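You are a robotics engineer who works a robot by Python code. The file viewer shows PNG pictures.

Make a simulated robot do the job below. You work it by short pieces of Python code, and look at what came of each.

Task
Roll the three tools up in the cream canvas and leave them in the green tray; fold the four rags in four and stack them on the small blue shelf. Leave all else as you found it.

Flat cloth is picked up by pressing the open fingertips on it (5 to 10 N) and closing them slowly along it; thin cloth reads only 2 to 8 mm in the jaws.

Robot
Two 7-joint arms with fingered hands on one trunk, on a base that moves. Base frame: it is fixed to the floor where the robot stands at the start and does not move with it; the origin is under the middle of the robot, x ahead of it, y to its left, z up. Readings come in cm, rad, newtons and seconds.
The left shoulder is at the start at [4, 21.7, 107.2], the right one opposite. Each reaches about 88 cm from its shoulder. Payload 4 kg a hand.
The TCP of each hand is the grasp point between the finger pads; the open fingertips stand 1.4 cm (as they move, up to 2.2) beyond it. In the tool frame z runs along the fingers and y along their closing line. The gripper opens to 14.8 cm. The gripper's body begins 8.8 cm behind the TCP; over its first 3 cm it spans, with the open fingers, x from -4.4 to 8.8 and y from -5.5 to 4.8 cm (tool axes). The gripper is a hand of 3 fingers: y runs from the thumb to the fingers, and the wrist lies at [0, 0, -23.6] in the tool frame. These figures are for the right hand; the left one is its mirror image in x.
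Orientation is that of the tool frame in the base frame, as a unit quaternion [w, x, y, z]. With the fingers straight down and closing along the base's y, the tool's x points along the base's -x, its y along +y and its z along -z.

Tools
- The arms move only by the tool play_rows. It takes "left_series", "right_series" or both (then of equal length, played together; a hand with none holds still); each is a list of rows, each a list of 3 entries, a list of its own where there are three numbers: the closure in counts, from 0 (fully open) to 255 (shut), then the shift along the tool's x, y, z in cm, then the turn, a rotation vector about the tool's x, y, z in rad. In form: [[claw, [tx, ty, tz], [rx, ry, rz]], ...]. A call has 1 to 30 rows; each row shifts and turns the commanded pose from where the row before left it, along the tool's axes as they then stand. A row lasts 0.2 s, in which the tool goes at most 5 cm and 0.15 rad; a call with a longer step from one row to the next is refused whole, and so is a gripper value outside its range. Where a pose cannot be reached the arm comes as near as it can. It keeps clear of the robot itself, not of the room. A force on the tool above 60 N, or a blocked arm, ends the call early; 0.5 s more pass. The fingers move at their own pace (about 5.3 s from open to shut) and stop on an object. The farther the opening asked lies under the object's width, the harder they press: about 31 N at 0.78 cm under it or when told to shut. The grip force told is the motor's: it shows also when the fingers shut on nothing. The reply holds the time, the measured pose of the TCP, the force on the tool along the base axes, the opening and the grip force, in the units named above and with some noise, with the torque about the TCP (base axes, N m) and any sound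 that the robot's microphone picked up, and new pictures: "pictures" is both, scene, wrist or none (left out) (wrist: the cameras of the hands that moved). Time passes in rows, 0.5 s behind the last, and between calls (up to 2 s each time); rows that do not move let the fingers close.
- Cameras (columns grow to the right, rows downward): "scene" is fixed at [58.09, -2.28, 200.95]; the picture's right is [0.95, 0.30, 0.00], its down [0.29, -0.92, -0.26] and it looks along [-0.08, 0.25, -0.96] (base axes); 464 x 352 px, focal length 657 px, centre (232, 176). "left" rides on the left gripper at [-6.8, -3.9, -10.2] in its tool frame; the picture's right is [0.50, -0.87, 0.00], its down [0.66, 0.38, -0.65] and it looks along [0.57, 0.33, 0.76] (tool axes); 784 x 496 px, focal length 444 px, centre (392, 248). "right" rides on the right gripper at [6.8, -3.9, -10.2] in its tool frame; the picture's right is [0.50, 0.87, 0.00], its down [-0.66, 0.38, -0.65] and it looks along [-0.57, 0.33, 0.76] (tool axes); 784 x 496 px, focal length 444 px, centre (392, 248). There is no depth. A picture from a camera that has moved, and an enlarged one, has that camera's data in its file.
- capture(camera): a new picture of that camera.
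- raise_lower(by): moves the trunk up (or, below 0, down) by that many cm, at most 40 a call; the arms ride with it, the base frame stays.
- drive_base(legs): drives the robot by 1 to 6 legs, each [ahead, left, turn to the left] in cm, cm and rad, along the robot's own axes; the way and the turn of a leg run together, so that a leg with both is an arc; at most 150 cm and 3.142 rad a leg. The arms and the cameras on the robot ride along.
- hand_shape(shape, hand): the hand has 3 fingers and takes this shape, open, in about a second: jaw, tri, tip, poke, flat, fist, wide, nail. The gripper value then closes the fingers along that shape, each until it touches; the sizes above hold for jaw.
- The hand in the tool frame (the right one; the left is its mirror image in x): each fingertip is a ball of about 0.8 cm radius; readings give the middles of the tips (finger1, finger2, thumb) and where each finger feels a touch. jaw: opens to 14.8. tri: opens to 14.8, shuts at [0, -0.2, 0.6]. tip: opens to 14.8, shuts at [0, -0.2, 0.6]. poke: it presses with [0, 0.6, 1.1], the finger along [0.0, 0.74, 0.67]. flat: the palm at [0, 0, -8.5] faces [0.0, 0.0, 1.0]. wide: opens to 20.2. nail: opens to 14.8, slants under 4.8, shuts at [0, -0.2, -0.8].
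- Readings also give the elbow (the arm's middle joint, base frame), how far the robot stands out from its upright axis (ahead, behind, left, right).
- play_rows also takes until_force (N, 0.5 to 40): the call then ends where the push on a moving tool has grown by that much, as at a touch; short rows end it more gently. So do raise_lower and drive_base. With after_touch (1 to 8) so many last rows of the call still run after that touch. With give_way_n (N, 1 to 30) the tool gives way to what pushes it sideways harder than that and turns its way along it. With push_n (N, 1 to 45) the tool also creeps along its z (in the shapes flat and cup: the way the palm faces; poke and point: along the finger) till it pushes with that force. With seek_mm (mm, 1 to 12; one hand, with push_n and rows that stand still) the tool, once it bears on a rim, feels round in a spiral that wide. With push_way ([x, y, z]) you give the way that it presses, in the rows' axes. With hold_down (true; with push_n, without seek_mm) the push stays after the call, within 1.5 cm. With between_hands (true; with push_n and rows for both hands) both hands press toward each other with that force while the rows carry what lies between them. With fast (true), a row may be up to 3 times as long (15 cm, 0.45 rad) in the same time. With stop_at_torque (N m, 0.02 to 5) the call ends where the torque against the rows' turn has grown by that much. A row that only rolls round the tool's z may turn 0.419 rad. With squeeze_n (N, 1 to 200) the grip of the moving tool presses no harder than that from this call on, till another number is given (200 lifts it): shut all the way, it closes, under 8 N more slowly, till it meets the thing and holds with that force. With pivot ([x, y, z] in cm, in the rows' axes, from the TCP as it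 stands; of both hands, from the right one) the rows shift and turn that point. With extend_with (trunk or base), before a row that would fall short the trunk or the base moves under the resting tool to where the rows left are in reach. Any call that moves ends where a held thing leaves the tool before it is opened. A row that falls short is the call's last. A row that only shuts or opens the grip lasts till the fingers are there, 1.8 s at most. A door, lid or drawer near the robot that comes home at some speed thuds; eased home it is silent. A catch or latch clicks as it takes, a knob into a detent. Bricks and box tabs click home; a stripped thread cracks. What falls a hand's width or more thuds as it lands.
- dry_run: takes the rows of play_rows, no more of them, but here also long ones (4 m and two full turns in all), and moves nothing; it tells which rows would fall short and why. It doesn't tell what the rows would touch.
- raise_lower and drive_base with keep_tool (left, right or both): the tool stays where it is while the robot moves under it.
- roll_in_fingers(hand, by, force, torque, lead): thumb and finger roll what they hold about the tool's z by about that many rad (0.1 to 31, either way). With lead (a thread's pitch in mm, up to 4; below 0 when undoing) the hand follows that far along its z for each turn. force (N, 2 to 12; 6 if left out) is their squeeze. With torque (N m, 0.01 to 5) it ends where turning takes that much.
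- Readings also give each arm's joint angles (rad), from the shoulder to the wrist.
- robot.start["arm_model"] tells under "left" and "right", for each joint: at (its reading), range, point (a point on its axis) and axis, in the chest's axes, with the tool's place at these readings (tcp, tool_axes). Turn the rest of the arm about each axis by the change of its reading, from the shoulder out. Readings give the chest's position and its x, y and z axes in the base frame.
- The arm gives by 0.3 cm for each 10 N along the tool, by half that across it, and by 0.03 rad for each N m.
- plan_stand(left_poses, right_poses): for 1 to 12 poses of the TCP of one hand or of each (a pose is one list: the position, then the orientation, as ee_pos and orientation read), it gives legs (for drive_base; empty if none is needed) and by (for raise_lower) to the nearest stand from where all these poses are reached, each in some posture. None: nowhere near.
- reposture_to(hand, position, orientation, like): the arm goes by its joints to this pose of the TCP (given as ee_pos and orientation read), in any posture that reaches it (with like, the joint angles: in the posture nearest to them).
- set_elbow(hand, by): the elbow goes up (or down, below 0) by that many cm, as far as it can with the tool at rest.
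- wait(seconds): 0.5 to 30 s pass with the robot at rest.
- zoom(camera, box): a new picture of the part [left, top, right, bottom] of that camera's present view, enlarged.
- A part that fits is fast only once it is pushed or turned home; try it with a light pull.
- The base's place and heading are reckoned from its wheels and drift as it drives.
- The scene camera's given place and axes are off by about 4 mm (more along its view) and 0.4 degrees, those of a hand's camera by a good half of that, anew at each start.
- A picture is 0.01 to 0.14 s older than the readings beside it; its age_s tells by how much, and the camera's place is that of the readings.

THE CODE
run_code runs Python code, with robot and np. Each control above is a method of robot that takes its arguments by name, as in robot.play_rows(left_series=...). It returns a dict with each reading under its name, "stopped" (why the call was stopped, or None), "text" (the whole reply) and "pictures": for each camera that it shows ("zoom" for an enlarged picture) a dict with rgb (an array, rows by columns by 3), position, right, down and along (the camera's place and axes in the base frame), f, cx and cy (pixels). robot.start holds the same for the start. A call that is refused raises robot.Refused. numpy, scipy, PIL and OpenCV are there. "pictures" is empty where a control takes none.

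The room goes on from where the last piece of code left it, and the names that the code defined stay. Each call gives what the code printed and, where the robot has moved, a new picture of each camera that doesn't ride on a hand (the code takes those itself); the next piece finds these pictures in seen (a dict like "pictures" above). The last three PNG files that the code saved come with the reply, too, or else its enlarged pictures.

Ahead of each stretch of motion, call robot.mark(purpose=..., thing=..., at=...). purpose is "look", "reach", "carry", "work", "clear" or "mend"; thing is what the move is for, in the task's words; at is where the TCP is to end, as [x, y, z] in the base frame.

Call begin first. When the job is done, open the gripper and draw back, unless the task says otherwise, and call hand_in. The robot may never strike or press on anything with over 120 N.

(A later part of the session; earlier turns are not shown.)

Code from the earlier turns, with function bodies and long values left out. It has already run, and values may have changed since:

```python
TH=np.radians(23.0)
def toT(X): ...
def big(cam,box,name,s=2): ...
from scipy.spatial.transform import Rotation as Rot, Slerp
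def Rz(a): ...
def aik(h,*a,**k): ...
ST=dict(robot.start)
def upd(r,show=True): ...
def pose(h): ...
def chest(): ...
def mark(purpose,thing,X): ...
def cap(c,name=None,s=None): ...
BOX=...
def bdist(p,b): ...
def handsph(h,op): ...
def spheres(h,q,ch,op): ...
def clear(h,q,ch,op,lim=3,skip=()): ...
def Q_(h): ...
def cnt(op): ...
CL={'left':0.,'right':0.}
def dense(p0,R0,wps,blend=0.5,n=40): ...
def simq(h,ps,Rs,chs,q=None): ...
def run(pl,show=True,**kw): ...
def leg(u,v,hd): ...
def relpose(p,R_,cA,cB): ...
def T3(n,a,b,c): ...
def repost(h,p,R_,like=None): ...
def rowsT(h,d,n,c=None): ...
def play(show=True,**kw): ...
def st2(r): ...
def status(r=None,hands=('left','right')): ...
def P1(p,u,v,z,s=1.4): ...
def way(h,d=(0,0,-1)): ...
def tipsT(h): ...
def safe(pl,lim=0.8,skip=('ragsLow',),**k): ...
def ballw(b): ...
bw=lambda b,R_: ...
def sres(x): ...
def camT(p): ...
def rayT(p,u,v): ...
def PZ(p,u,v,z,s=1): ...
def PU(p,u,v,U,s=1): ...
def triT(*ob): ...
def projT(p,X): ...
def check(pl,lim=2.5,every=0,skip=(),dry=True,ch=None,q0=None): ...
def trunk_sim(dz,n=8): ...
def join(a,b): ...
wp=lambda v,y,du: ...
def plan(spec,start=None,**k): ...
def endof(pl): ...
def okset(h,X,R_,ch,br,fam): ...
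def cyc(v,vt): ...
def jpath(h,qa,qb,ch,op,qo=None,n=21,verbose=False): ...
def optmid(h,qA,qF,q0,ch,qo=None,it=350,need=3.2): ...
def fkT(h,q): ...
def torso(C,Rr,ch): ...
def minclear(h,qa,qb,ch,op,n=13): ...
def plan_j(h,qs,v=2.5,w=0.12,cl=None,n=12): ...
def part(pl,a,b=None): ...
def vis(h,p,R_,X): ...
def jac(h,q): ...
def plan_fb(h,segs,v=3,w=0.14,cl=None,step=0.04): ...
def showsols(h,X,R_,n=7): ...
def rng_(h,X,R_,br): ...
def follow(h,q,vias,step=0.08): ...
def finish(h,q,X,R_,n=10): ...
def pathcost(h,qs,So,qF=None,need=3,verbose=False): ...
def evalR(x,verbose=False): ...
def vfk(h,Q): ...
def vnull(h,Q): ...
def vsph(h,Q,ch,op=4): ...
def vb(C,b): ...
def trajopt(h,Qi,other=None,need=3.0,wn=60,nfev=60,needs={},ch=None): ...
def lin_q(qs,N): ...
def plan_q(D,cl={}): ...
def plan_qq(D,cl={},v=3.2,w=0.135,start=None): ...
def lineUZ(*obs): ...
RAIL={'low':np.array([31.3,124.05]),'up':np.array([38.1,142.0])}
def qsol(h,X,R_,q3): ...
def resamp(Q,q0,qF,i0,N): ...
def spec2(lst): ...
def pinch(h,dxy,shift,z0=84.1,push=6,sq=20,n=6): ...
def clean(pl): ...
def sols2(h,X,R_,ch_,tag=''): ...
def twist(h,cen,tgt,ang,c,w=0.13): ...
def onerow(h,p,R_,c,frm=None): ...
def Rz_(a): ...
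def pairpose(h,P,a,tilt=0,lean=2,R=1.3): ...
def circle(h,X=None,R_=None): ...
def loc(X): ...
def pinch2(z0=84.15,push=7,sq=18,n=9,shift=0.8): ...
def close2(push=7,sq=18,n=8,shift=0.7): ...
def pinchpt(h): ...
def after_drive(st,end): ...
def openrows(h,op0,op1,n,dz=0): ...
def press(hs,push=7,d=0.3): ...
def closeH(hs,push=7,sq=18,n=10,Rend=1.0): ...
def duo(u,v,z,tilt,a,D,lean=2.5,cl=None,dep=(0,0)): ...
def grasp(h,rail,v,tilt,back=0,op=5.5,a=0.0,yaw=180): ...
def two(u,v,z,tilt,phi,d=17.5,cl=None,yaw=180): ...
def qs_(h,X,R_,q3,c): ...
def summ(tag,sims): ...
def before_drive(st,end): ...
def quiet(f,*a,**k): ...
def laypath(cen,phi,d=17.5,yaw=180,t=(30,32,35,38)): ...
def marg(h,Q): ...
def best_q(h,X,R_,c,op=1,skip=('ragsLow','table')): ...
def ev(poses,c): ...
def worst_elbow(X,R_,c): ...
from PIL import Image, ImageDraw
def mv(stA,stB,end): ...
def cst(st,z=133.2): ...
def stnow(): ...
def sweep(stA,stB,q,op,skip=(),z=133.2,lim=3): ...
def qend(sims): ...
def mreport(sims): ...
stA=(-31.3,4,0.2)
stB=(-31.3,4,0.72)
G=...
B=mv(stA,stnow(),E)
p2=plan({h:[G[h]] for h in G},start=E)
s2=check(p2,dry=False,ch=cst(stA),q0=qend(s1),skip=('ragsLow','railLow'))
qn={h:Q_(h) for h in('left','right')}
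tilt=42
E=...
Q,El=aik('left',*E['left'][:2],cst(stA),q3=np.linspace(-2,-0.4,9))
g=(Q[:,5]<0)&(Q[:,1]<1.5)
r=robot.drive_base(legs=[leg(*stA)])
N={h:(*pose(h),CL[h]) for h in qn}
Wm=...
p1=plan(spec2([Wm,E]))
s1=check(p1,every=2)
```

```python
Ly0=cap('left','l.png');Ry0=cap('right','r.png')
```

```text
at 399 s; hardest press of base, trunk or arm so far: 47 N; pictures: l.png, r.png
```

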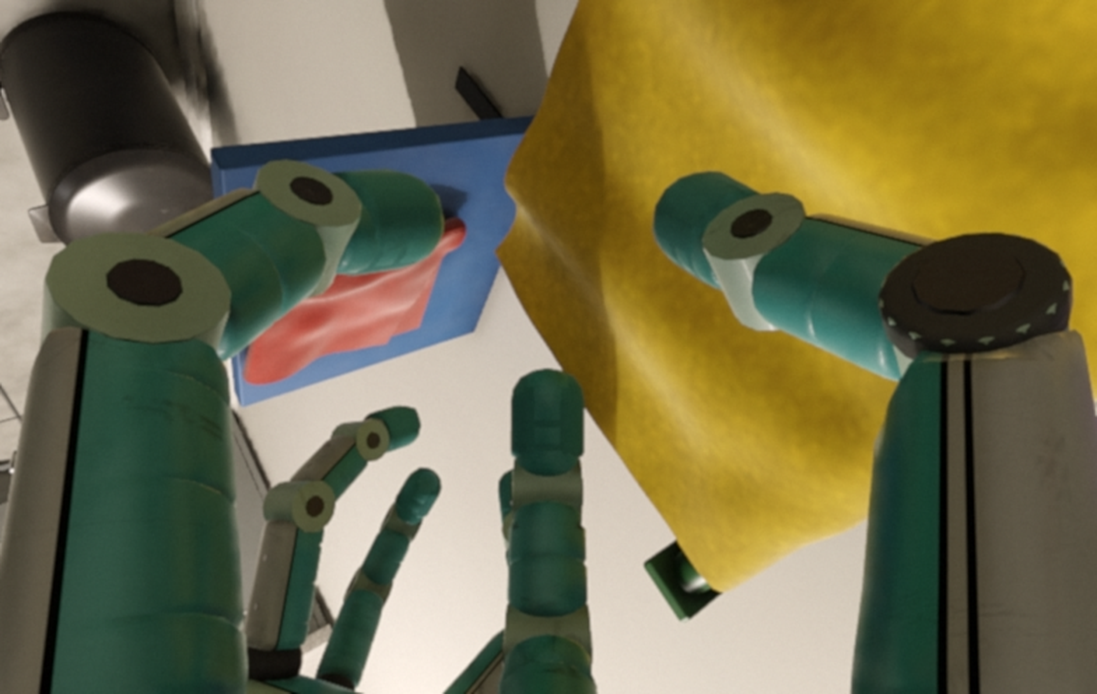

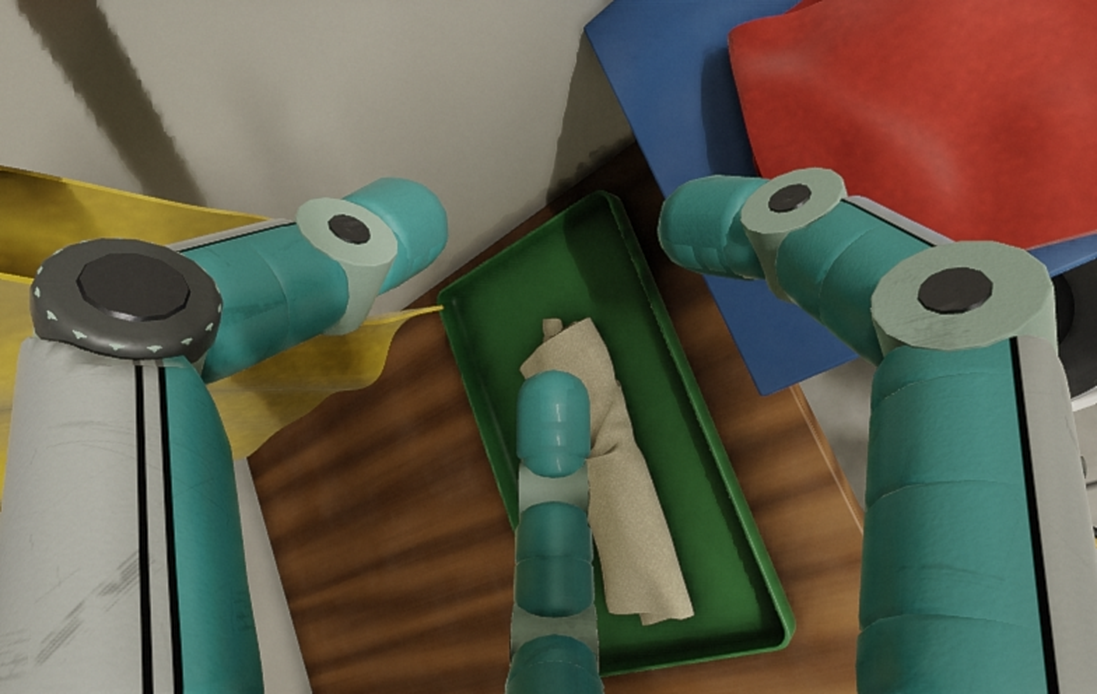

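```python
r=run(p1,pictures='none')
Ly1=cap('left');Ry1=cap('right')
def overlay(p,name,segs,s=1.4,pts=()):
    im=Image.fromarray(p['rgb']).resize((int(p['rgb'].shape[1]*s),int(p['rgb'].shape[0]*s)),Image.LANCZOS);d=ImageDraw.Draw(im);o,Rc=camT(p)
    for A,B_,col in segs:
        P=[np.array(A,float)*(1-t)+np.array(B_,float)*t for t in np.linspace(0,1,40)];P=[tuple(s*projT(p,x)) for x in P if (Rc.T@(x-o))[2]>2]
        if len(P)>1: d.line(P,fill=col,width=1)
    for X,col in pts:
        x,y=s*projT(p,X);d.ellipse([x-3,y-3,x+3,y+3],outline=col)
    im.save(name)
def railsegs(k):
    u,z=RAIL[k];return [([u,0,z],[u,57,z],'red')]
for p,n in((Ly1,'l.png'),(Ry1,'r.png')): overlay(p,n,railsegs('low')+railsegs('up'),pts=[([31.5,v,124],'blue') for v in(2.6,5.7,23.2,26.2)])
Sy1=big('scene',[280,60,464,352],'s.png',1)
```

```text
* hardest press of base, trunk or arm so far 47 N
  * stops so far 1
L p [ 27.98  23.16 126.91] z [ 0.67  0.   -0.75] y [-0.75 -0.   -0.67] open 4.77 grip 0.2 F [-0.27 -0.64  3.6 ] elb [  1.  41. 126.] q [ 1.32  0.3  -0.79  1.83  1.69 -2.43 -1.39]
R p [ 27.85   5.82 126.94] z [ 0.67 -0.   -0.74] y [-0.74 -0.01 -0.67] open 4.84 grip 0.1 F [ 0.94 -2.14  1.6 ] elb [ 12. -22. 141.] q [ 1.78  0.41 -1.47  1.91  1.84 -2.17 -0.79]
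t 401.8 base [-30.97   3.74] 0.194 chest z 133.17
at 402 s; hardest press of base, trunk or arm so far: 47 N; pictures: scene, l.png, r.png, s.png
```

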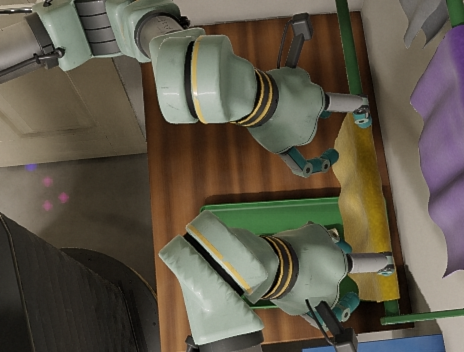

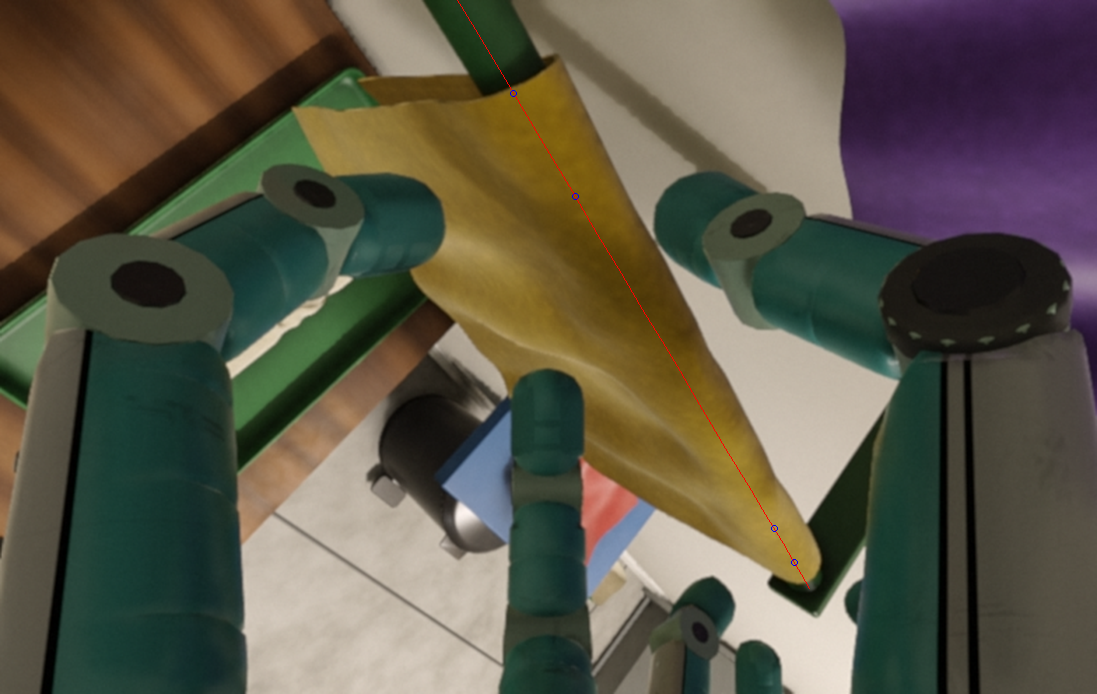

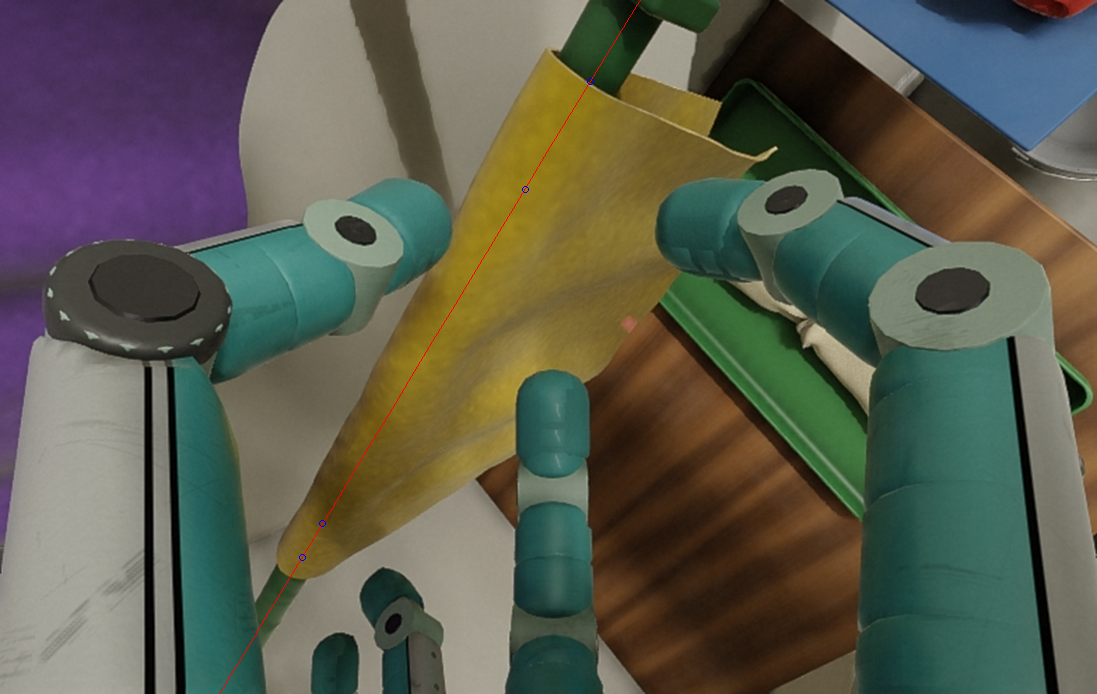

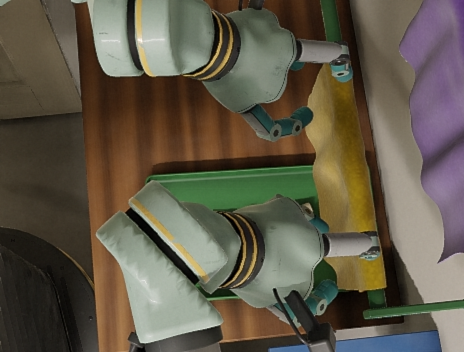

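```python
def PV(p,x,y,V,s=1.4):
    o,d=rayT(p,x/s,y/s);return o+d*(V-o[1])/d[1]
print('right front',triT((Ry0,443,307,1.4),(Ry1,777,148,1.4),(Ly0,498,255,1.4)))
for V in(2.2,2.8,3.4): print(V,'R front',PV(Ry1,777,148,V),'R back',PV(Ry1,722,101,V))
for V in(25.4,26,26.6): print(V,'L front',PV(Ly1,293,108,V),'L back',PV(Ly1,358,80,V))
print(lineUZ((Ly1,468,0,1.4),(Ry1,610,40,1.4),(Ry1,276,600,1.4)))
```

```text
right front (array([ 30.83,   3.58, 108.89]), [0.05, 0.13, 0.1])
2.2 R front [ 28.81   2.2  116.96] R back [ 31.12   2.2  117.01]
2.8 R front [ 29.72   2.8  113.16] R back [ 32.47   2.8  113.22]
3.4 R front [ 30.63   3.4  109.35] R back [ 33.81   3.4  109.42]
25.4 L front [35.66 25.4  89.66] L back [37.22 25.4  99.5 ]
26 L front [34.18 26.   95.71] L back [ 35.54  26.   104.3 ]
26.6 L front [ 32.7   26.6  101.77] L back [ 33.86  26.6  109.1 ]
(array([ 21.9 , 140.77]), array([ 0.01, -0.02,  0.01]))
at 402 s; hardest press of base, trunk or arm so far: 47 N; pictures: none, as the robot has not moved
```

```python
RAIL['low']=np.array([31.7,124.0])
G={'left':(*grasp('left','low',23.5,44,back=0,op=4,a=0.2),cnt(4.0)),'right':(*grasp('right','low',5.9,44,back=0,op=4,a=0.2),cnt(4.0))}
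p2=plan({h:[G[h]] for h in G},v=1.5)
mark('reach','yellow rag',G['left'][0])
r=run(p2,until_force=10,pictures='none')
if not r['stopped']:
    z=[[255,[0,0,0],[0,0,0]]]*2
    r=play(left_series=z,right_series=z,squeeze_n=8,pictures='none')
    print([ST.get(h+'_touch') for h in('left','right')],[ST[h+'_fingertips'] for h in('left','right')])
Ly2=cap('left','l.png');Ry2=cap('right','r.png')
```

```text
* hardest press of base, trunk or arm so far 47 N
  * stops so far 1
L p [ 30.7   23.54 124.07] z [ 0.69 -0.   -0.72] y [-0.72  0.   -0.69] open 4.0 grip 0.0 F [-0.47 -0.34  3.5 ] elb [  1.  40. 123.] q [ 1.21  0.27 -0.73  1.78  1.45 -2.29 -1.6 ]
R p [ 30.7    5.84 124.07] z [ 0.69  0.   -0.72] y [-0.72  0.01 -0.69] open 3.94 grip 0.0 F [ 1.25 -1.4   1.8 ] elb [ 13. -22. 137.] q [ 1.68  0.42 -1.45  1.86  1.67 -2.12 -0.87]
t 403.9 base [-30.97   3.74] 0.194 chest z 133.17
  * left_mean force [-0.56, -1.59, 3.69]
  * left_touch [[-0.64, 0.01, 0.69], [1.03, -0.03, 0.84], None]
  * right_mean force [1.05, -0.77, 2.73]
  * right_touch [None, [-1.02, 0.0, 0.84], None]
  * hardest press of base, trunk or arm so far 47 N
  * stops so far 1
L p [ 30.57  23.49 124.07] z [ 0.7  -0.   -0.72] y [-0.72 -0.   -0.7 ] open 1.49 grip 7.5 F [-2.5  -2.31  3.2 ] elb [  1.  40. 123.] q [ 1.21  0.27 -0.73  1.78  1.44 -2.29 -1.6 ]
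R p [ 30.56   5.92 124.09] z [ 0.7   0.   -0.72] y [-0.72  0.   -0.7 ] open 1.3 grip 8.0 F [-0.84 -0.19  2.1 ] elb [ 13. -22. 137.] q [ 1.68  0.42 -1.45  1.86  1.67 -2.12 -0.87]
t 406.4 base [-30.98   3.73] 0.194 chest z 133.17
[[[-0.64, 0.01, 0.69], [1.03, -0.03, 0.84], None], [None, [-1.02, 0.0, 0.84], None]] [[[-0.62, 0.77, 0.56], [1.0, 0.87, 0.71], [0.07, -2.29, 0.72]], [[0.56, 0.79, 0.65], [-0.96, 0.72, 0.71], [0.02, -2.34, 0.67]]]
at 407 s; hardest press of base, trunk or arm so far: 47 N; pictures: scene, l.png, r.png
```

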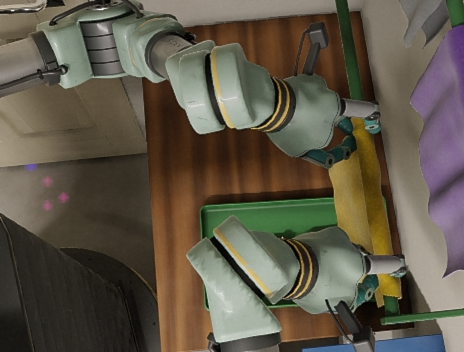

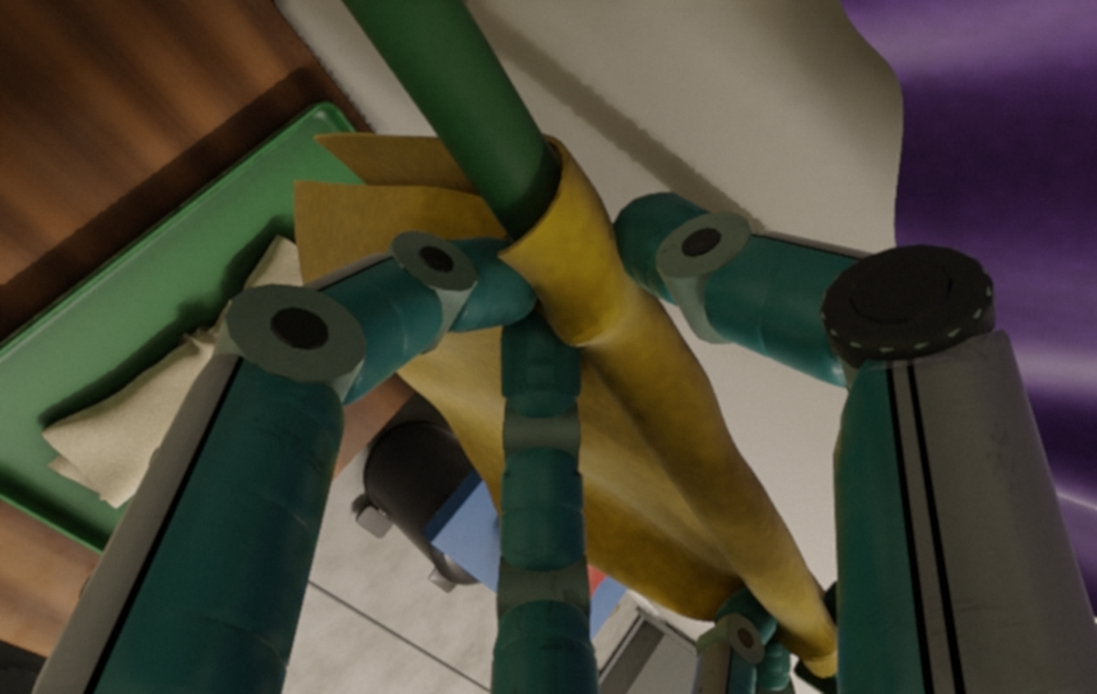

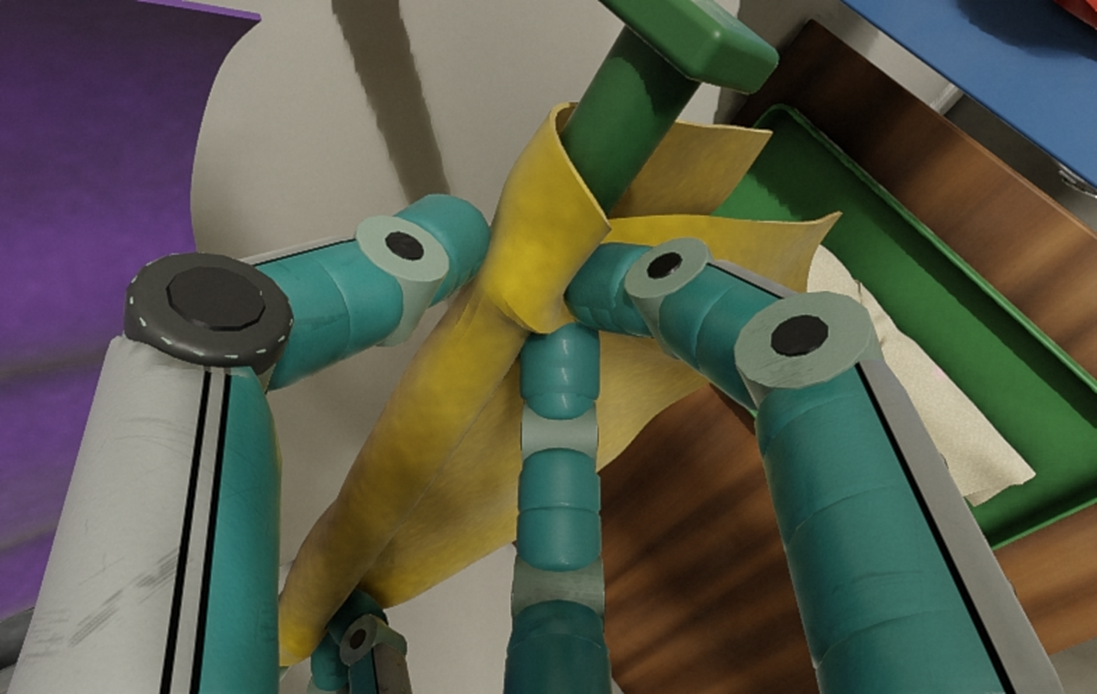

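```python
mark('carry','yellow rag',pose('left')[0]-1.9*pose('left')[1][:,2])
z=[[255,[0,0,-0.16],[0,0,0]]]*6+[[255,[0,0,-0.3],[0,0,0]]]*3
r=play(left_series=z,right_series=z,squeeze_n=20,pictures='none')
print([ST[h+'_fingertips'] for h in('left','right')])
Ly3=cap('left','l.png');Ry3=cap('right','r.png')
```

```text
* hardest press of base, trunk or arm so far 47 N
  * stops so far 1
L p [ 29.37  23.38 125.45] z [ 0.7  -0.   -0.72] y [-0.72  0.   -0.7 ] open 1.3 grip 19.6 F [ 0.29 -3.93  2.8 ] elb [  1.  41. 124.] q [ 1.24  0.28 -0.74  1.82  1.53 -2.36 -1.51]
R p [ 29.45   5.94 125.46] z [ 0.7   0.   -0.72] y [-0.72  0.   -0.7 ] open 1.3 grip 20.1 F [1.94 2.   1.8 ] elb [ 13. -22. 139.] q [ 1.73  0.42 -1.46  1.9   1.73 -2.15 -0.82]
t 409.6 base [-30.96   3.73] 0.194 chest z 133.1
[[[-0.51, 0.31, 0.44], [0.97, 0.31, 0.47], [-0.06, -1.29, 0.18]], [[0.52, 0.35, 0.54], [-0.99, 0.36, 0.54], [-0.02, -1.32, 0.3]]]
at 410 s; hardest press of base, trunk or arm so far: 47 N; pictures: scene, l.png, r.png
```

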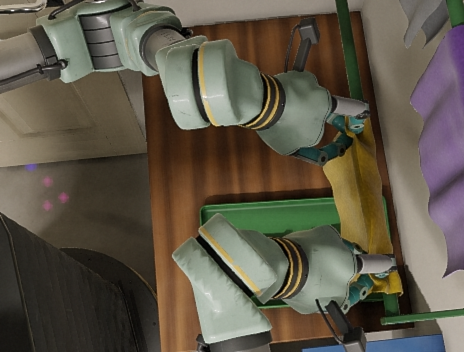

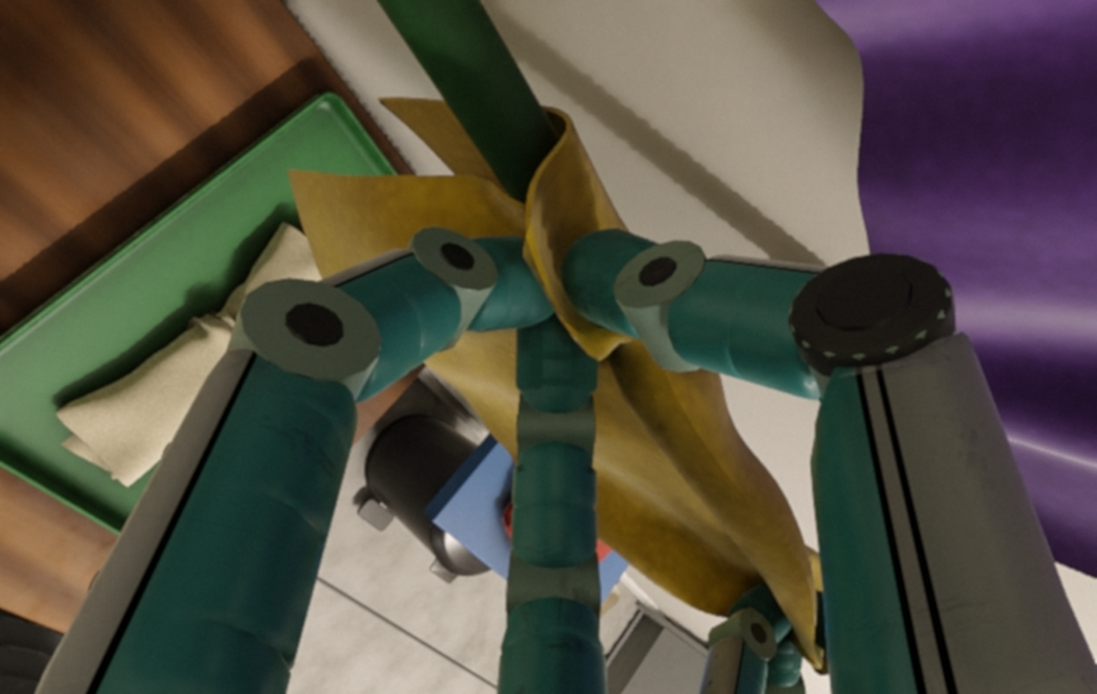

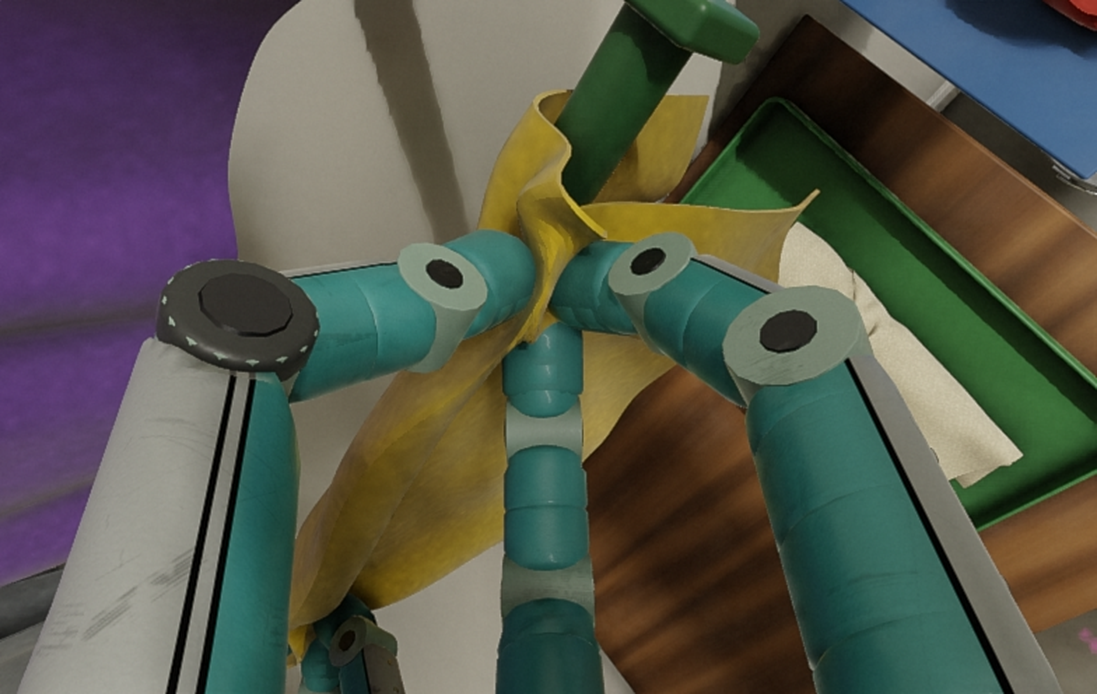

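```python
d0=np.linalg.norm(pose('left')[0]-pose('right')[0]);print(d0)
DY=17.0
stA=stnow();stB=(stA[0],stA[1],0.70)
W=[two(23,14.7,123,43,0,DY,255),two(19,15,117,40,8,DY,255),two(16.5,17,108.5,36,45,DY,255)]
p3=plan(spec2(W),v=3.0);s3=check(p3,skip=('ragsLow',),every=2);mreport(s3)
for i in range(0,len(p3['left']['ps']),2): print(i,worst_elbow(p3['left']['ps'][i],p3['left']['Rs'][i],chest()))
sweep(stA,stB,qend(s3),1,skip=('ragsLow',),lim=4)
C=mv(stA,stB,endof(p3));print('after turn',((C['left'][0]+C['right'][0])/2).round(1),worst_elbow(*C['left'][:2],cst(stB)))
p4=plan(spec2(laypath((15,41),80,DY,t=(35,36,37,38))),start=C);s4=check(p4,dry=False,ch=cst(stB),q0=qend(s3),skip=('ragsLow','table'),lim=4);mreport(s4);summ('',s4)
```

```text
17.438824501668684
   0 [ 1.23  0.27 -0.73  1.8   1.51 -2.34 -1.55] [  1.12  40.27 123.47] 0.01 {'railLow': ('tip', -0.4)}
   2 [ 1.22  0.35 -0.79  1.97  1.64 -2.43 -1.35] [ -0.05  42.47 123.16] 0.0 {}
   4 [ 1.23  0.43 -0.92  2.15  1.76 -2.5  -1.07] [ -1.46  45.05 123.45] 0.0 {}
   6 [ 1.24  0.48 -1.09  2.27  1.8  -2.54 -0.78] [ -2.23  46.28 123.63] 0.0 {}
   8 [ 1.4   0.45 -1.39  2.29  1.91 -2.59 -0.28] [ -0.56  45.34 127.8 ] 0.0 {}
   10 [ 1.53  0.36 -1.65  2.27  2.01 -2.56  0.13] [  1.44  42.55 131.36] 0.0 {}
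   12 [ 1.57  0.29 -1.78  2.24  2.07 -2.5   0.36] [  2.63  40.07 132.66] 0.0 {}
left 12 rows; end q [ 1.57  0.29 -1.78  2.24  2.07 -2.5   0.36] elb [  2.63  40.07 132.66] maxerr 0.01 close: {'railLow': ('tip', -0.4, 0)}
   0 [ 1.72  0.41 -1.46  1.87  1.71 -2.14 -0.84] [ 12.87 -21.77 138.46] 0.01 {'railLow': ('tip', -0.4)}
   2 [ 1.76  0.41 -1.53  2.01  1.79 -2.18 -0.66] [ 12.69 -21.62 139.65] 0.0 {}
   4 [ 1.75  0.4  -1.58  2.15  1.81 -2.19 -0.53] [ 12.78 -21.37 139.34] 0.0 {}
   6 [ 1.63  0.42 -1.57  2.21  1.7  -2.16 -0.6 ] [ 13.17 -21.97 135.25] 0.0 {}
   8 [ 1.45  0.48 -1.45  2.2   1.52 -2.02 -1.01] [ 12.58 -24.4  129.39] 0.0 {}
   10 [ 1.3   0.53 -1.35  2.13  1.38 -1.78 -1.48] [ 11.4  -26.13 124.96] 0.0 {}
   12 [ 1.23  0.54 -1.31  2.04  1.35 -1.6  -1.82] [ 10.63 -26.81 122.87] 0.0 {}
right 12 rows; end q [ 1.23  0.54 -1.31  2.04  1.35 -1.6  -1.82] elb [ 10.63 -26.81 122.87] maxerr 0.01 close: {'railLow': ('tip', -0.4, 0)}
dry: ['every row is in reach']
arm-arm (4.7, 'wrist', 'wrist', 9)
    left min margin 0.22 joint 4 row 8
    right min margin 0.3 joint 4 row 7
0 {'wallL': ('elbow', 7.7, -1.6)}
2 {'wallL': ('elbow', 6.2, -1.5)}
4 {'wallL': ('elbow', 5.4, -1.6)}
6 {'wallL': ('elbow', 5.9, -1.6)}
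8 {'wallL': ('elbow', 8.9, -1.6)}
10 {}
12 {}
sweep {('right', 'railLow'): ('elbow', 2.5, 1.0), ('left', 'wallL'): ('elbow', 3.0, 1.0), ('right', 'bracket'): ('elbow', 2.3, 1.0)}
after turn [  3.9  37.6 108.7] {'wallL': ('elbow', 2.7, -1.7)}
left 11 rows; end q [ 0.83 -0.02 -1.6   1.37  1.1  -2.25 -0.2 ] elb [-18.61  37.37 108.87] maxerr 0.01 close: {'wallL': ('elbow', 2.9, 0)}
right 11 rows; end q [ 0.77  0.59 -1.25  1.43  1.04 -0.78 -2.76] elb [ 15.36  -8.97 111.16] maxerr 0.0 close: {'bracket': ('elbow', 2.4, 0), 'railLow': ('elbow', 2.6, 0)}
arm-arm (5.6, 'wrist', 'wrist', 11)
    left min margin 0.27 joint 4 row 0
    right min margin 0.24 joint 7 row 11
     left qmin [ 0.8 -0.  -1.8  1.4  1.1 -2.5 -0.4] qmax [ 1.6  0.3 -1.4  2.2  2.1 -2.2  0.4] elb v max 51.8 at [-19.  52. 131.]
     right qmin [ 0.8  0.4 -1.3  1.2  1.  -1.6 -2.8] qmax [ 1.2  0.6 -1.3  2.   1.3 -0.8 -1.8] elb v max 1.6 at [ 17.   2. 117.]
at 411 s; hardest press of base, trunk or arm so far: 47 N; pictures: scene
```

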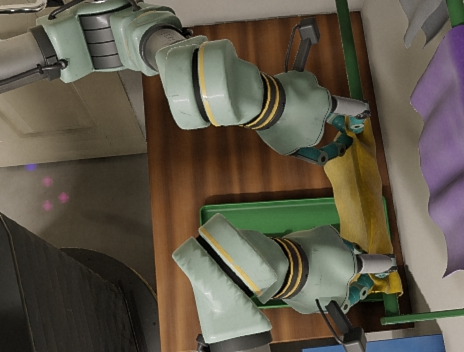

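```python
mark('carry','yellow rag',W[-1]['left'][0])
r=run(p3,pictures='none')
Ly4=cap('left','l.png');Ry4=cap('right','r.png')
qn={h:Q_(h) for h in('left','right')};sweep(stA,stB,qn,1,skip=('ragsLow',),lim=5)
```

```text
* hardest press of base, trunk or arm so far 47 N
  * stops so far 1
L p [  9.97  22.56 108.63] z [ 0.42  0.42 -0.81] y [-0.57 -0.57 -0.59] open 1.27 grip 20.0 F [ 3.46 -0.82  2.2 ] elb [  3.  40. 134.] q [ 1.63  0.27 -1.83  2.25  2.03 -2.4   0.34]
R p [ 21.93  10.44 108.69] z [ 0.42  0.42 -0.81] y [-0.57 -0.57 -0.59] open 1.3 grip 20.2 F [-0.01  0.22  3.  ] elb [ 10. -27. 123.] q [ 1.24  0.55 -1.32  2.06  1.35 -1.6  -1.8 ]
t 414.5 base [-30.97   3.74] 0.196 chest z 133.16
sweep {('right', 'bracket'): ('elbow', 2.2, 1.0), ('right', 'railLow'): ('elbow', 2.4, 1.0), ('left', 'wallL'): ('elbow', 3.3, 1.0)}
at 415 s; hardest press of base, trunk or arm so far: 47 N; pictures: scene, l.png, r.png
```

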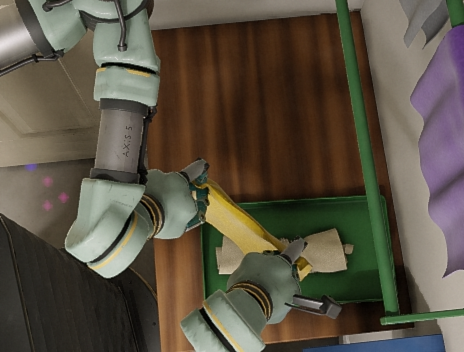

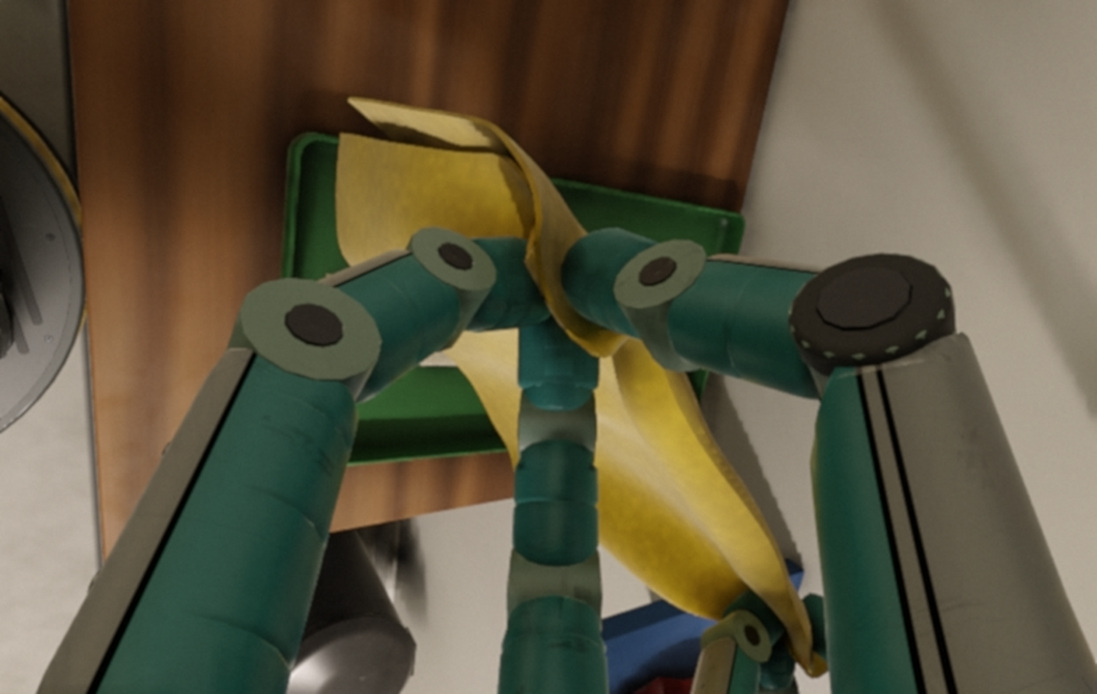

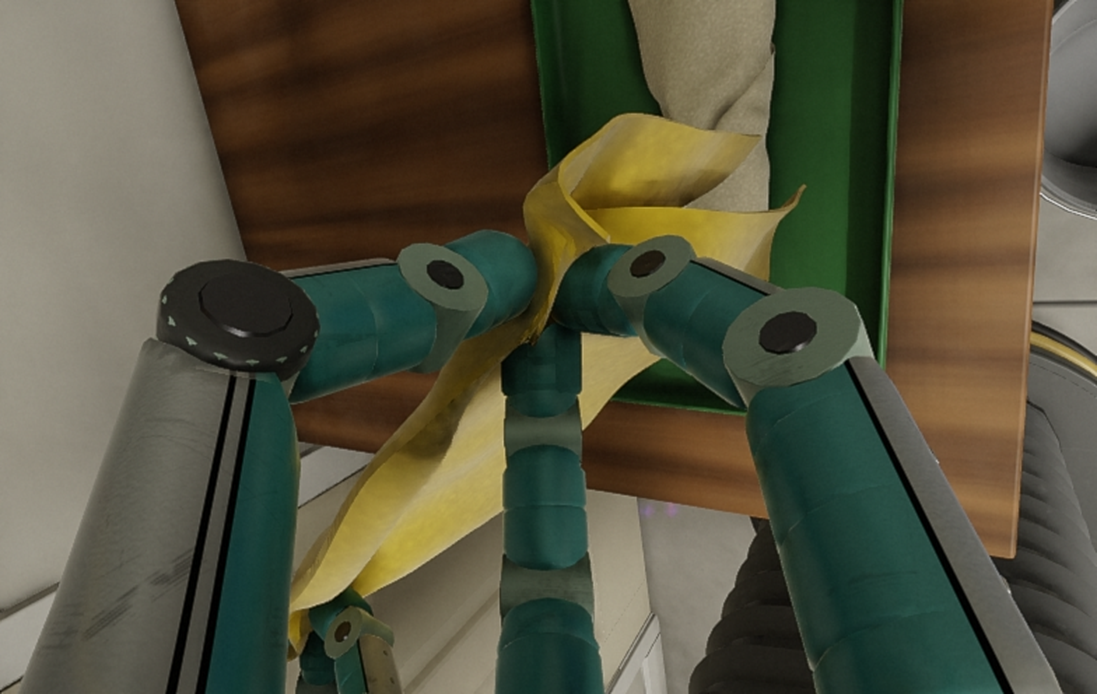

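```python
BOX.pop('ragsLow',None)
mark('carry','yellow rag',C['left'][0])
r=robot.drive_base(legs=[[0,0,0.68-stnow()[2]]]);upd(r)
Wl=laypath((15,41),80,DY,t=(35,36,37,38))
p4=plan(spec2(Wl),v=2.6);s4=check(p4,skip=('table',),lim=4,every=2);mreport(s4)
for i in range(0,len(p4['left']['ps']),2): print(i,((p4['left']['ps'][i]+p4['right']['ps'][i])/2).round(1),worst_elbow(p4['left']['ps'][i],p4['left']['Rs'][i],chest()))
Ly5=cap('left','l.png');Ry5=cap('right','r.png')
```

```text
* hardest press of base, trunk or arm so far 47 N
  * stops so far 1
L p [ -2.76  39.07 108.64] z [ 0.19  0.56 -0.81] y [-0.25 -0.77 -0.59] open 1.27 grip 19.8 F [2.68 0.93 1.8 ] elb [-17.  51. 134.] q [ 1.63  0.27 -1.83  2.25  2.03 -2.4   0.34]
R p [ 13.4   33.62 108.68] z [ 0.19  0.56 -0.81] y [-0.25 -0.77 -0.59] open 1.3 grip 19.8 F [ 0.37 -0.16  2.5 ] elb [ 20.  -5. 123.] q [ 1.24  0.55 -1.32  2.06  1.35 -1.6  -1.8 ]
t 417.1 base [-31.37   3.88] 0.658 chest z 133.16
   0 [ 1.61  0.28 -1.83  2.24  2.02 -2.41  0.32] [-17.1   51.18 134.  ] 0.02 {'wallL': ('elbow', 3.5)}
   2 [ 1.51  0.3  -1.79  2.13  1.93 -2.42  0.23] [-17.61  51.49 130.55] 0.0 {'wallL': ('elbow', 3.2)}
   4 [ 1.38  0.3  -1.72  1.97  1.79 -2.41  0.09] [-18.26  51.23 126.07] 0.0 {'wallL': ('elbow', 3.5)}
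   6 [ 1.26  0.29 -1.64  1.79  1.62 -2.36 -0.09] [-18.59  50.16 122.07] 0.0 {}
   8 [ 1.16  0.24 -1.59  1.59  1.45 -2.24 -0.25] [-18.16  48.2  118.9 ] 0.0 {}
   10 [ 1.09  0.17 -1.62  1.52  1.34 -2.19 -0.25] [-17.61  45.85 116.18] 0.0 {}
   12 [ 1.02  0.11 -1.67  1.47  1.28 -2.19 -0.18] [-17.07  43.13 113.77] 0.0 {}
   14 [ 0.95  0.03 -1.72  1.42  1.24 -2.21 -0.1 ] [-16.51  39.9  111.58] 0.0 {}
left 15 rows; end q [ 0.93  0.01 -1.73  1.4   1.23 -2.21 -0.09] elb [-16.4   39.01 111.07] maxerr 0.02 close: {'wallL': ('elbow', 3.2, 2)}
   0 [ 1.24  0.55 -1.32  2.04  1.35 -1.59 -1.82] [ 20.15  -4.8  123.16] 0.01 {'bracket': ('elbow', 3.3), 'railLow': ('elbow', 3.6)}
   2 [ 1.19  0.52 -1.31  1.9   1.3  -1.49 -1.99] [ 19.54  -4.21 121.57] 0.0 {'bracket': ('elbow', 3.7), 'railLow': ('elbow', 4.0)}
   4 [ 1.14  0.47 -1.3   1.7   1.27 -1.35 -2.21] [ 18.63  -2.82 119.92] 0.0 {}
   6 [ 1.12  0.4  -1.29  1.47  1.28 -1.21 -2.46] [ 17.52  -0.7  118.7 ] 0.0 {}
   8 [ 1.09  0.32 -1.28  1.21  1.32 -1.07 -2.73] [ 16.1    1.62 117.49] 0.0 {}
   10 [ 1.01  0.36 -1.28  1.22  1.26 -0.97 -2.79] [ 15.58  -0.43 115.16] 0.0 {}
   12 [ 0.92  0.44 -1.28  1.29  1.18 -0.89 -2.8 ] [ 15.26  -3.94 113.06] 0.0 {}
   14 [ 0.83  0.52 -1.28  1.37  1.1  -0.81 -2.8 ] [ 14.77  -7.86 111.44] 0.0 {}
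right 15 rows; end q [ 0.81  0.54 -1.27  1.38  1.08 -0.78 -2.81] elb [ 14.6   -8.85 111.11] maxerr 0.01 close: {'bracket': ('elbow', 3.3, 0), 'railLow': ('elbow', 3.6, 0)}
dry: ['every row is in reach']
arm-arm (5.6, 'wrist', 'wrist', 8)
    left min margin 0.28 joint 4 row 0
    right min margin 0.19 joint 7 row 15
0 [  5.3  36.3 108.7] {'wallL': ('elbow', 3.1, -1.7)}
2 [  7.3  38.  106.2] {'wallL': ('elbow', 3.0, -1.7)}
4 [ 10.   40.2 102.9] {'wallL': ('elbow', 3.4, -1.8), 'handle': ('elbow', 7.1, -1.5)}
6 [12.6 42.4 99.5] {'wallL': ('elbow', 4.2, -1.8), 'handle': ('elbow', 3.4, -1.3)}
8 [15.  43.9 95.6] {'wallL': ('elbow', 5.9, -1.8), 'handle': ('elbow', 3.8, -1.3)}
10 [15.1 41.6 91.5] {'wallL': ('elbow', 8.2, -1.9), 'handle': ('elbow', 4.7, -1.4)}
12 [14.5 38.2 88. ] {'handle': ('elbow', 6.1, -1.6)}
14 [13.8 34.2 85. ] {'handle': ('elbow', 8.4, -1.7)}
at 418 s; hardest press of base, trunk or arm so far: 47 N; pictures: scene, l.png, r.png
```

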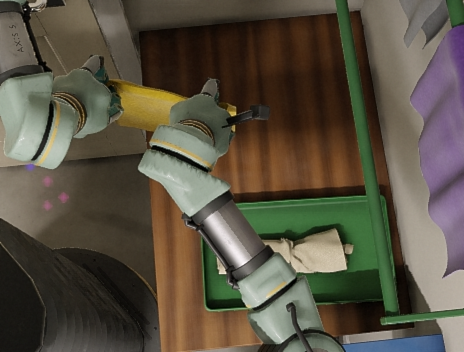

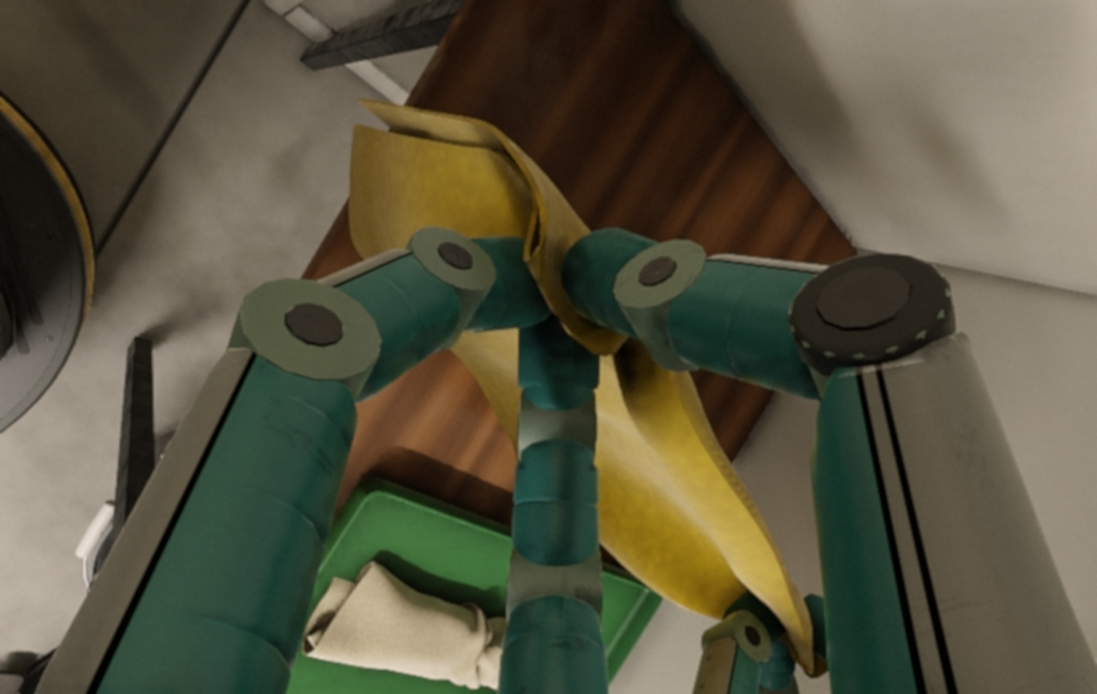

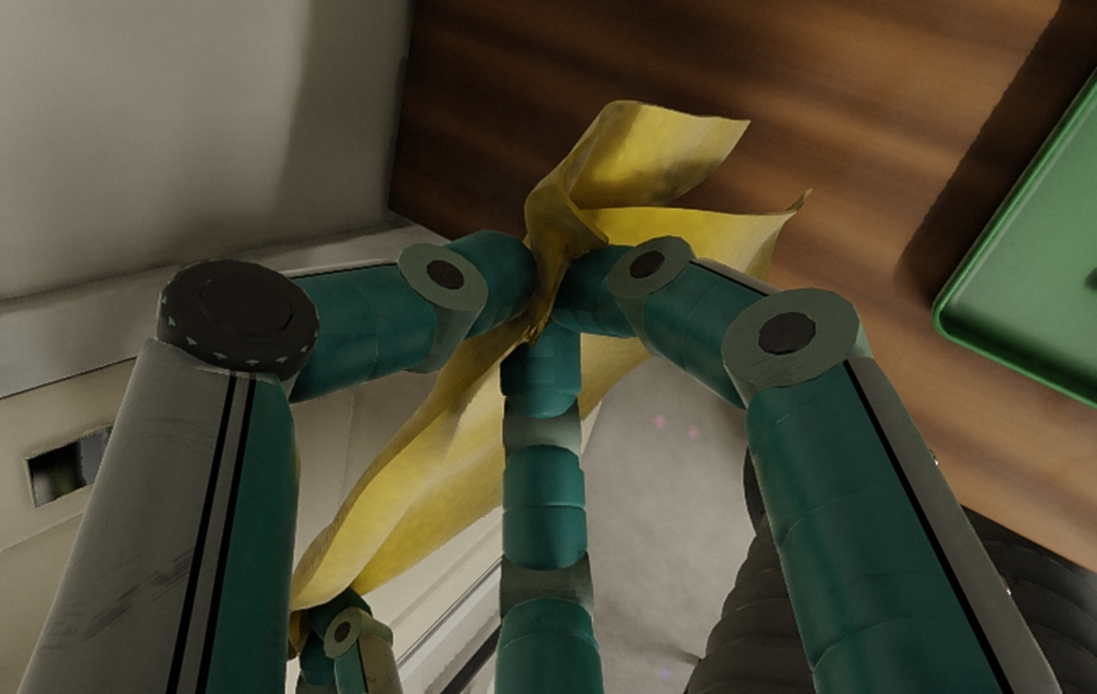

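```python
def laypath(cen,phi,d=17.0,yaw=180,t=(35,35,36,37,38)):
    f=np.array([np.cos(np.radians(phi)),np.sin(np.radians(phi))]);e=np.array(cen)-7.2*f
    P=lambda s,z,t:two(*(e+s*f),z,t,phi,d,255,yaw)
    return [P(14.5,99.5,t[0]),P(13.5,94.5,t[1]),P(9,90.5,t[2]),P(4.5,86.8,t[3]),P(0,84.0,t[4])]
Wl=laypath((15,41),78,DY)
p4=plan(spec2(Wl),v=2.6);s4=check(p4,skip=('table',),lim=3.5,dry=False);mreport(s4)
for i in range(0,len(p4['left']['ps'])): print(i,((p4['left']['ps'][i]+p4['right']['ps'][i])/2).round(1),worst_elbow(p4['left']['ps'][i],p4['left']['Rs'][i],chest()))
print([l for l in robot.dry_run(**{h+'_series':p4[h]['rows'] for h in p4})['text'].split('\n') if 'fingertips' not in l])
```

```text
left 17 rows; end q [ 0.89  0.03 -1.69  1.43  1.17 -2.22 -0.15] elb [-17.53  39.34 110.09] maxerr 0.02 close: {'wallL': ('elbow', 2.6, 3)}
right 17 rows; end q [ 0.79  0.54 -1.27  1.41  1.01 -0.8  -2.72] elb [ 14.32  -9.15 110.72] maxerr 0.01 close: {'bracket': ('elbow', 3.3, 0), 'railLow': ('wrist', 3.2, 8)}
arm-arm (5.6, 'wrist', 'wrist', 8)
    left min margin 0.28 joint 4 row 0
    right min margin 0.22 joint 7 row 10
0 [  5.3  36.3 108.7] {'wallL': ('elbow', 3.1, -1.7)}
1 [  6.1  37.1 108.1] {'wallL': ('elbow', 2.9, -1.7)}
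2 [  7.5  38.6 106.9] {'wallL': ('elbow', 2.7, -1.7)}
3 [  9.   40.  105.7] {'wallL': ('elbow', 2.6, -1.7)}
4 [ 10.5  41.5 104.5] {'wallL': ('elbow', 2.6, -1.7), 'handle': ('elbow', 8.6, -1.5)}
5 [ 11.9  43.  103.3] {'wallL': ('elbow', 2.8, -1.7), 'handle': ('elbow', 6.2, -1.4)}
6 [ 13.4  44.4 102. ] {'wallL': ('elbow', 3.1, -1.8), 'handle': ('elbow', 3.4, -1.2)}
7 [ 14.8  45.8 100.6] {'wallL': ('elbow', 3.6, -1.8), 'handle': ('elbow', 3.3, -1.1)}
8 [16.  46.9 98.8] {'wallL': ('elbow', 4.2, -1.8), 'handle': ('elbow', 3.5, -1.1)}
9 [16.2 46.8 96.4] {'wallL': ('elbow', 4.8, -1.8), 'handle': ('elbow', 3.5, -1.2)}
10 [16.  45.7 94.2] {'wallL': ('elbow', 5.6, -1.8), 'handle': ('elbow', 3.5, -1.3)}
11 [15.6 44.  92.4] {'wallL': ('elbow', 6.7, -1.9), 'handle': ('elbow', 3.9, -1.4)}
12 [15.2 42.1 90.8] {'wallL': ('elbow', 7.8, -1.9), 'handle': ('elbow', 4.3, -1.4)}
13 [14.8 40.2 89.2] {'handle': ('elbow', 4.9, -1.5)}
14 [14.4 38.3 87.6] {'handle': ('elbow', 5.7, -1.6)}
15 [14.  36.3 86.1] {'handle': ('elbow', 6.7, -1.7)}
16 [13.6 34.3 84.8] {'handle': ('elbow', 7.8, -1.7)}
17 [13.3 33.2 84.1] {'handle': ('elbow', 8.5, -1.8)}
['every row is in reach']
at 418 s; hardest press of base, trunk or arm so far: 47 N; pictures: scene
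```

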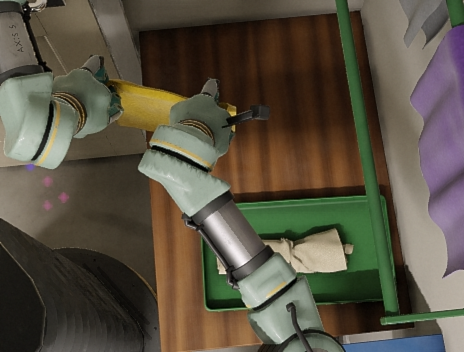

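```python
mark('work','yellow rag',Wl[-1]['left'][0])
r=run(p4,pictures='none')
Ly6=cap('left','l.png');Ry6=cap('right','r.png');Sy6=big('scene',[130,45,290,205],'s.png')
```

```text
* hardest press of base, trunk or arm so far 47 N
  * stops so far 1
L p [ 5.06 35.06 84.13] z [ 0.13  0.6  -0.79] y [-0.16 -0.77 -0.62] open 1.24 grip 20.2 F [2.95 1.57 1.6 ] elb [-18.  40. 110.] q [ 0.91  0.04 -1.71  1.45  1.18 -2.22 -0.12]
R p [21.65 31.47 84.16] z [ 0.13  0.6  -0.79] y [-0.16 -0.77 -0.61] open 1.3 grip 19.8 F [-0.21  0.52  2.4 ] elb [ 14.  -9. 111.] q [ 0.79  0.55 -1.28  1.44  0.99 -0.81 -2.69]
t 422.8 base [-31.36   3.88] 0.658 chest z 133.23
at 423 s; hardest press of base, trunk or arm so far: 47 N; pictures: scene, l.png, r.png, s.png
```

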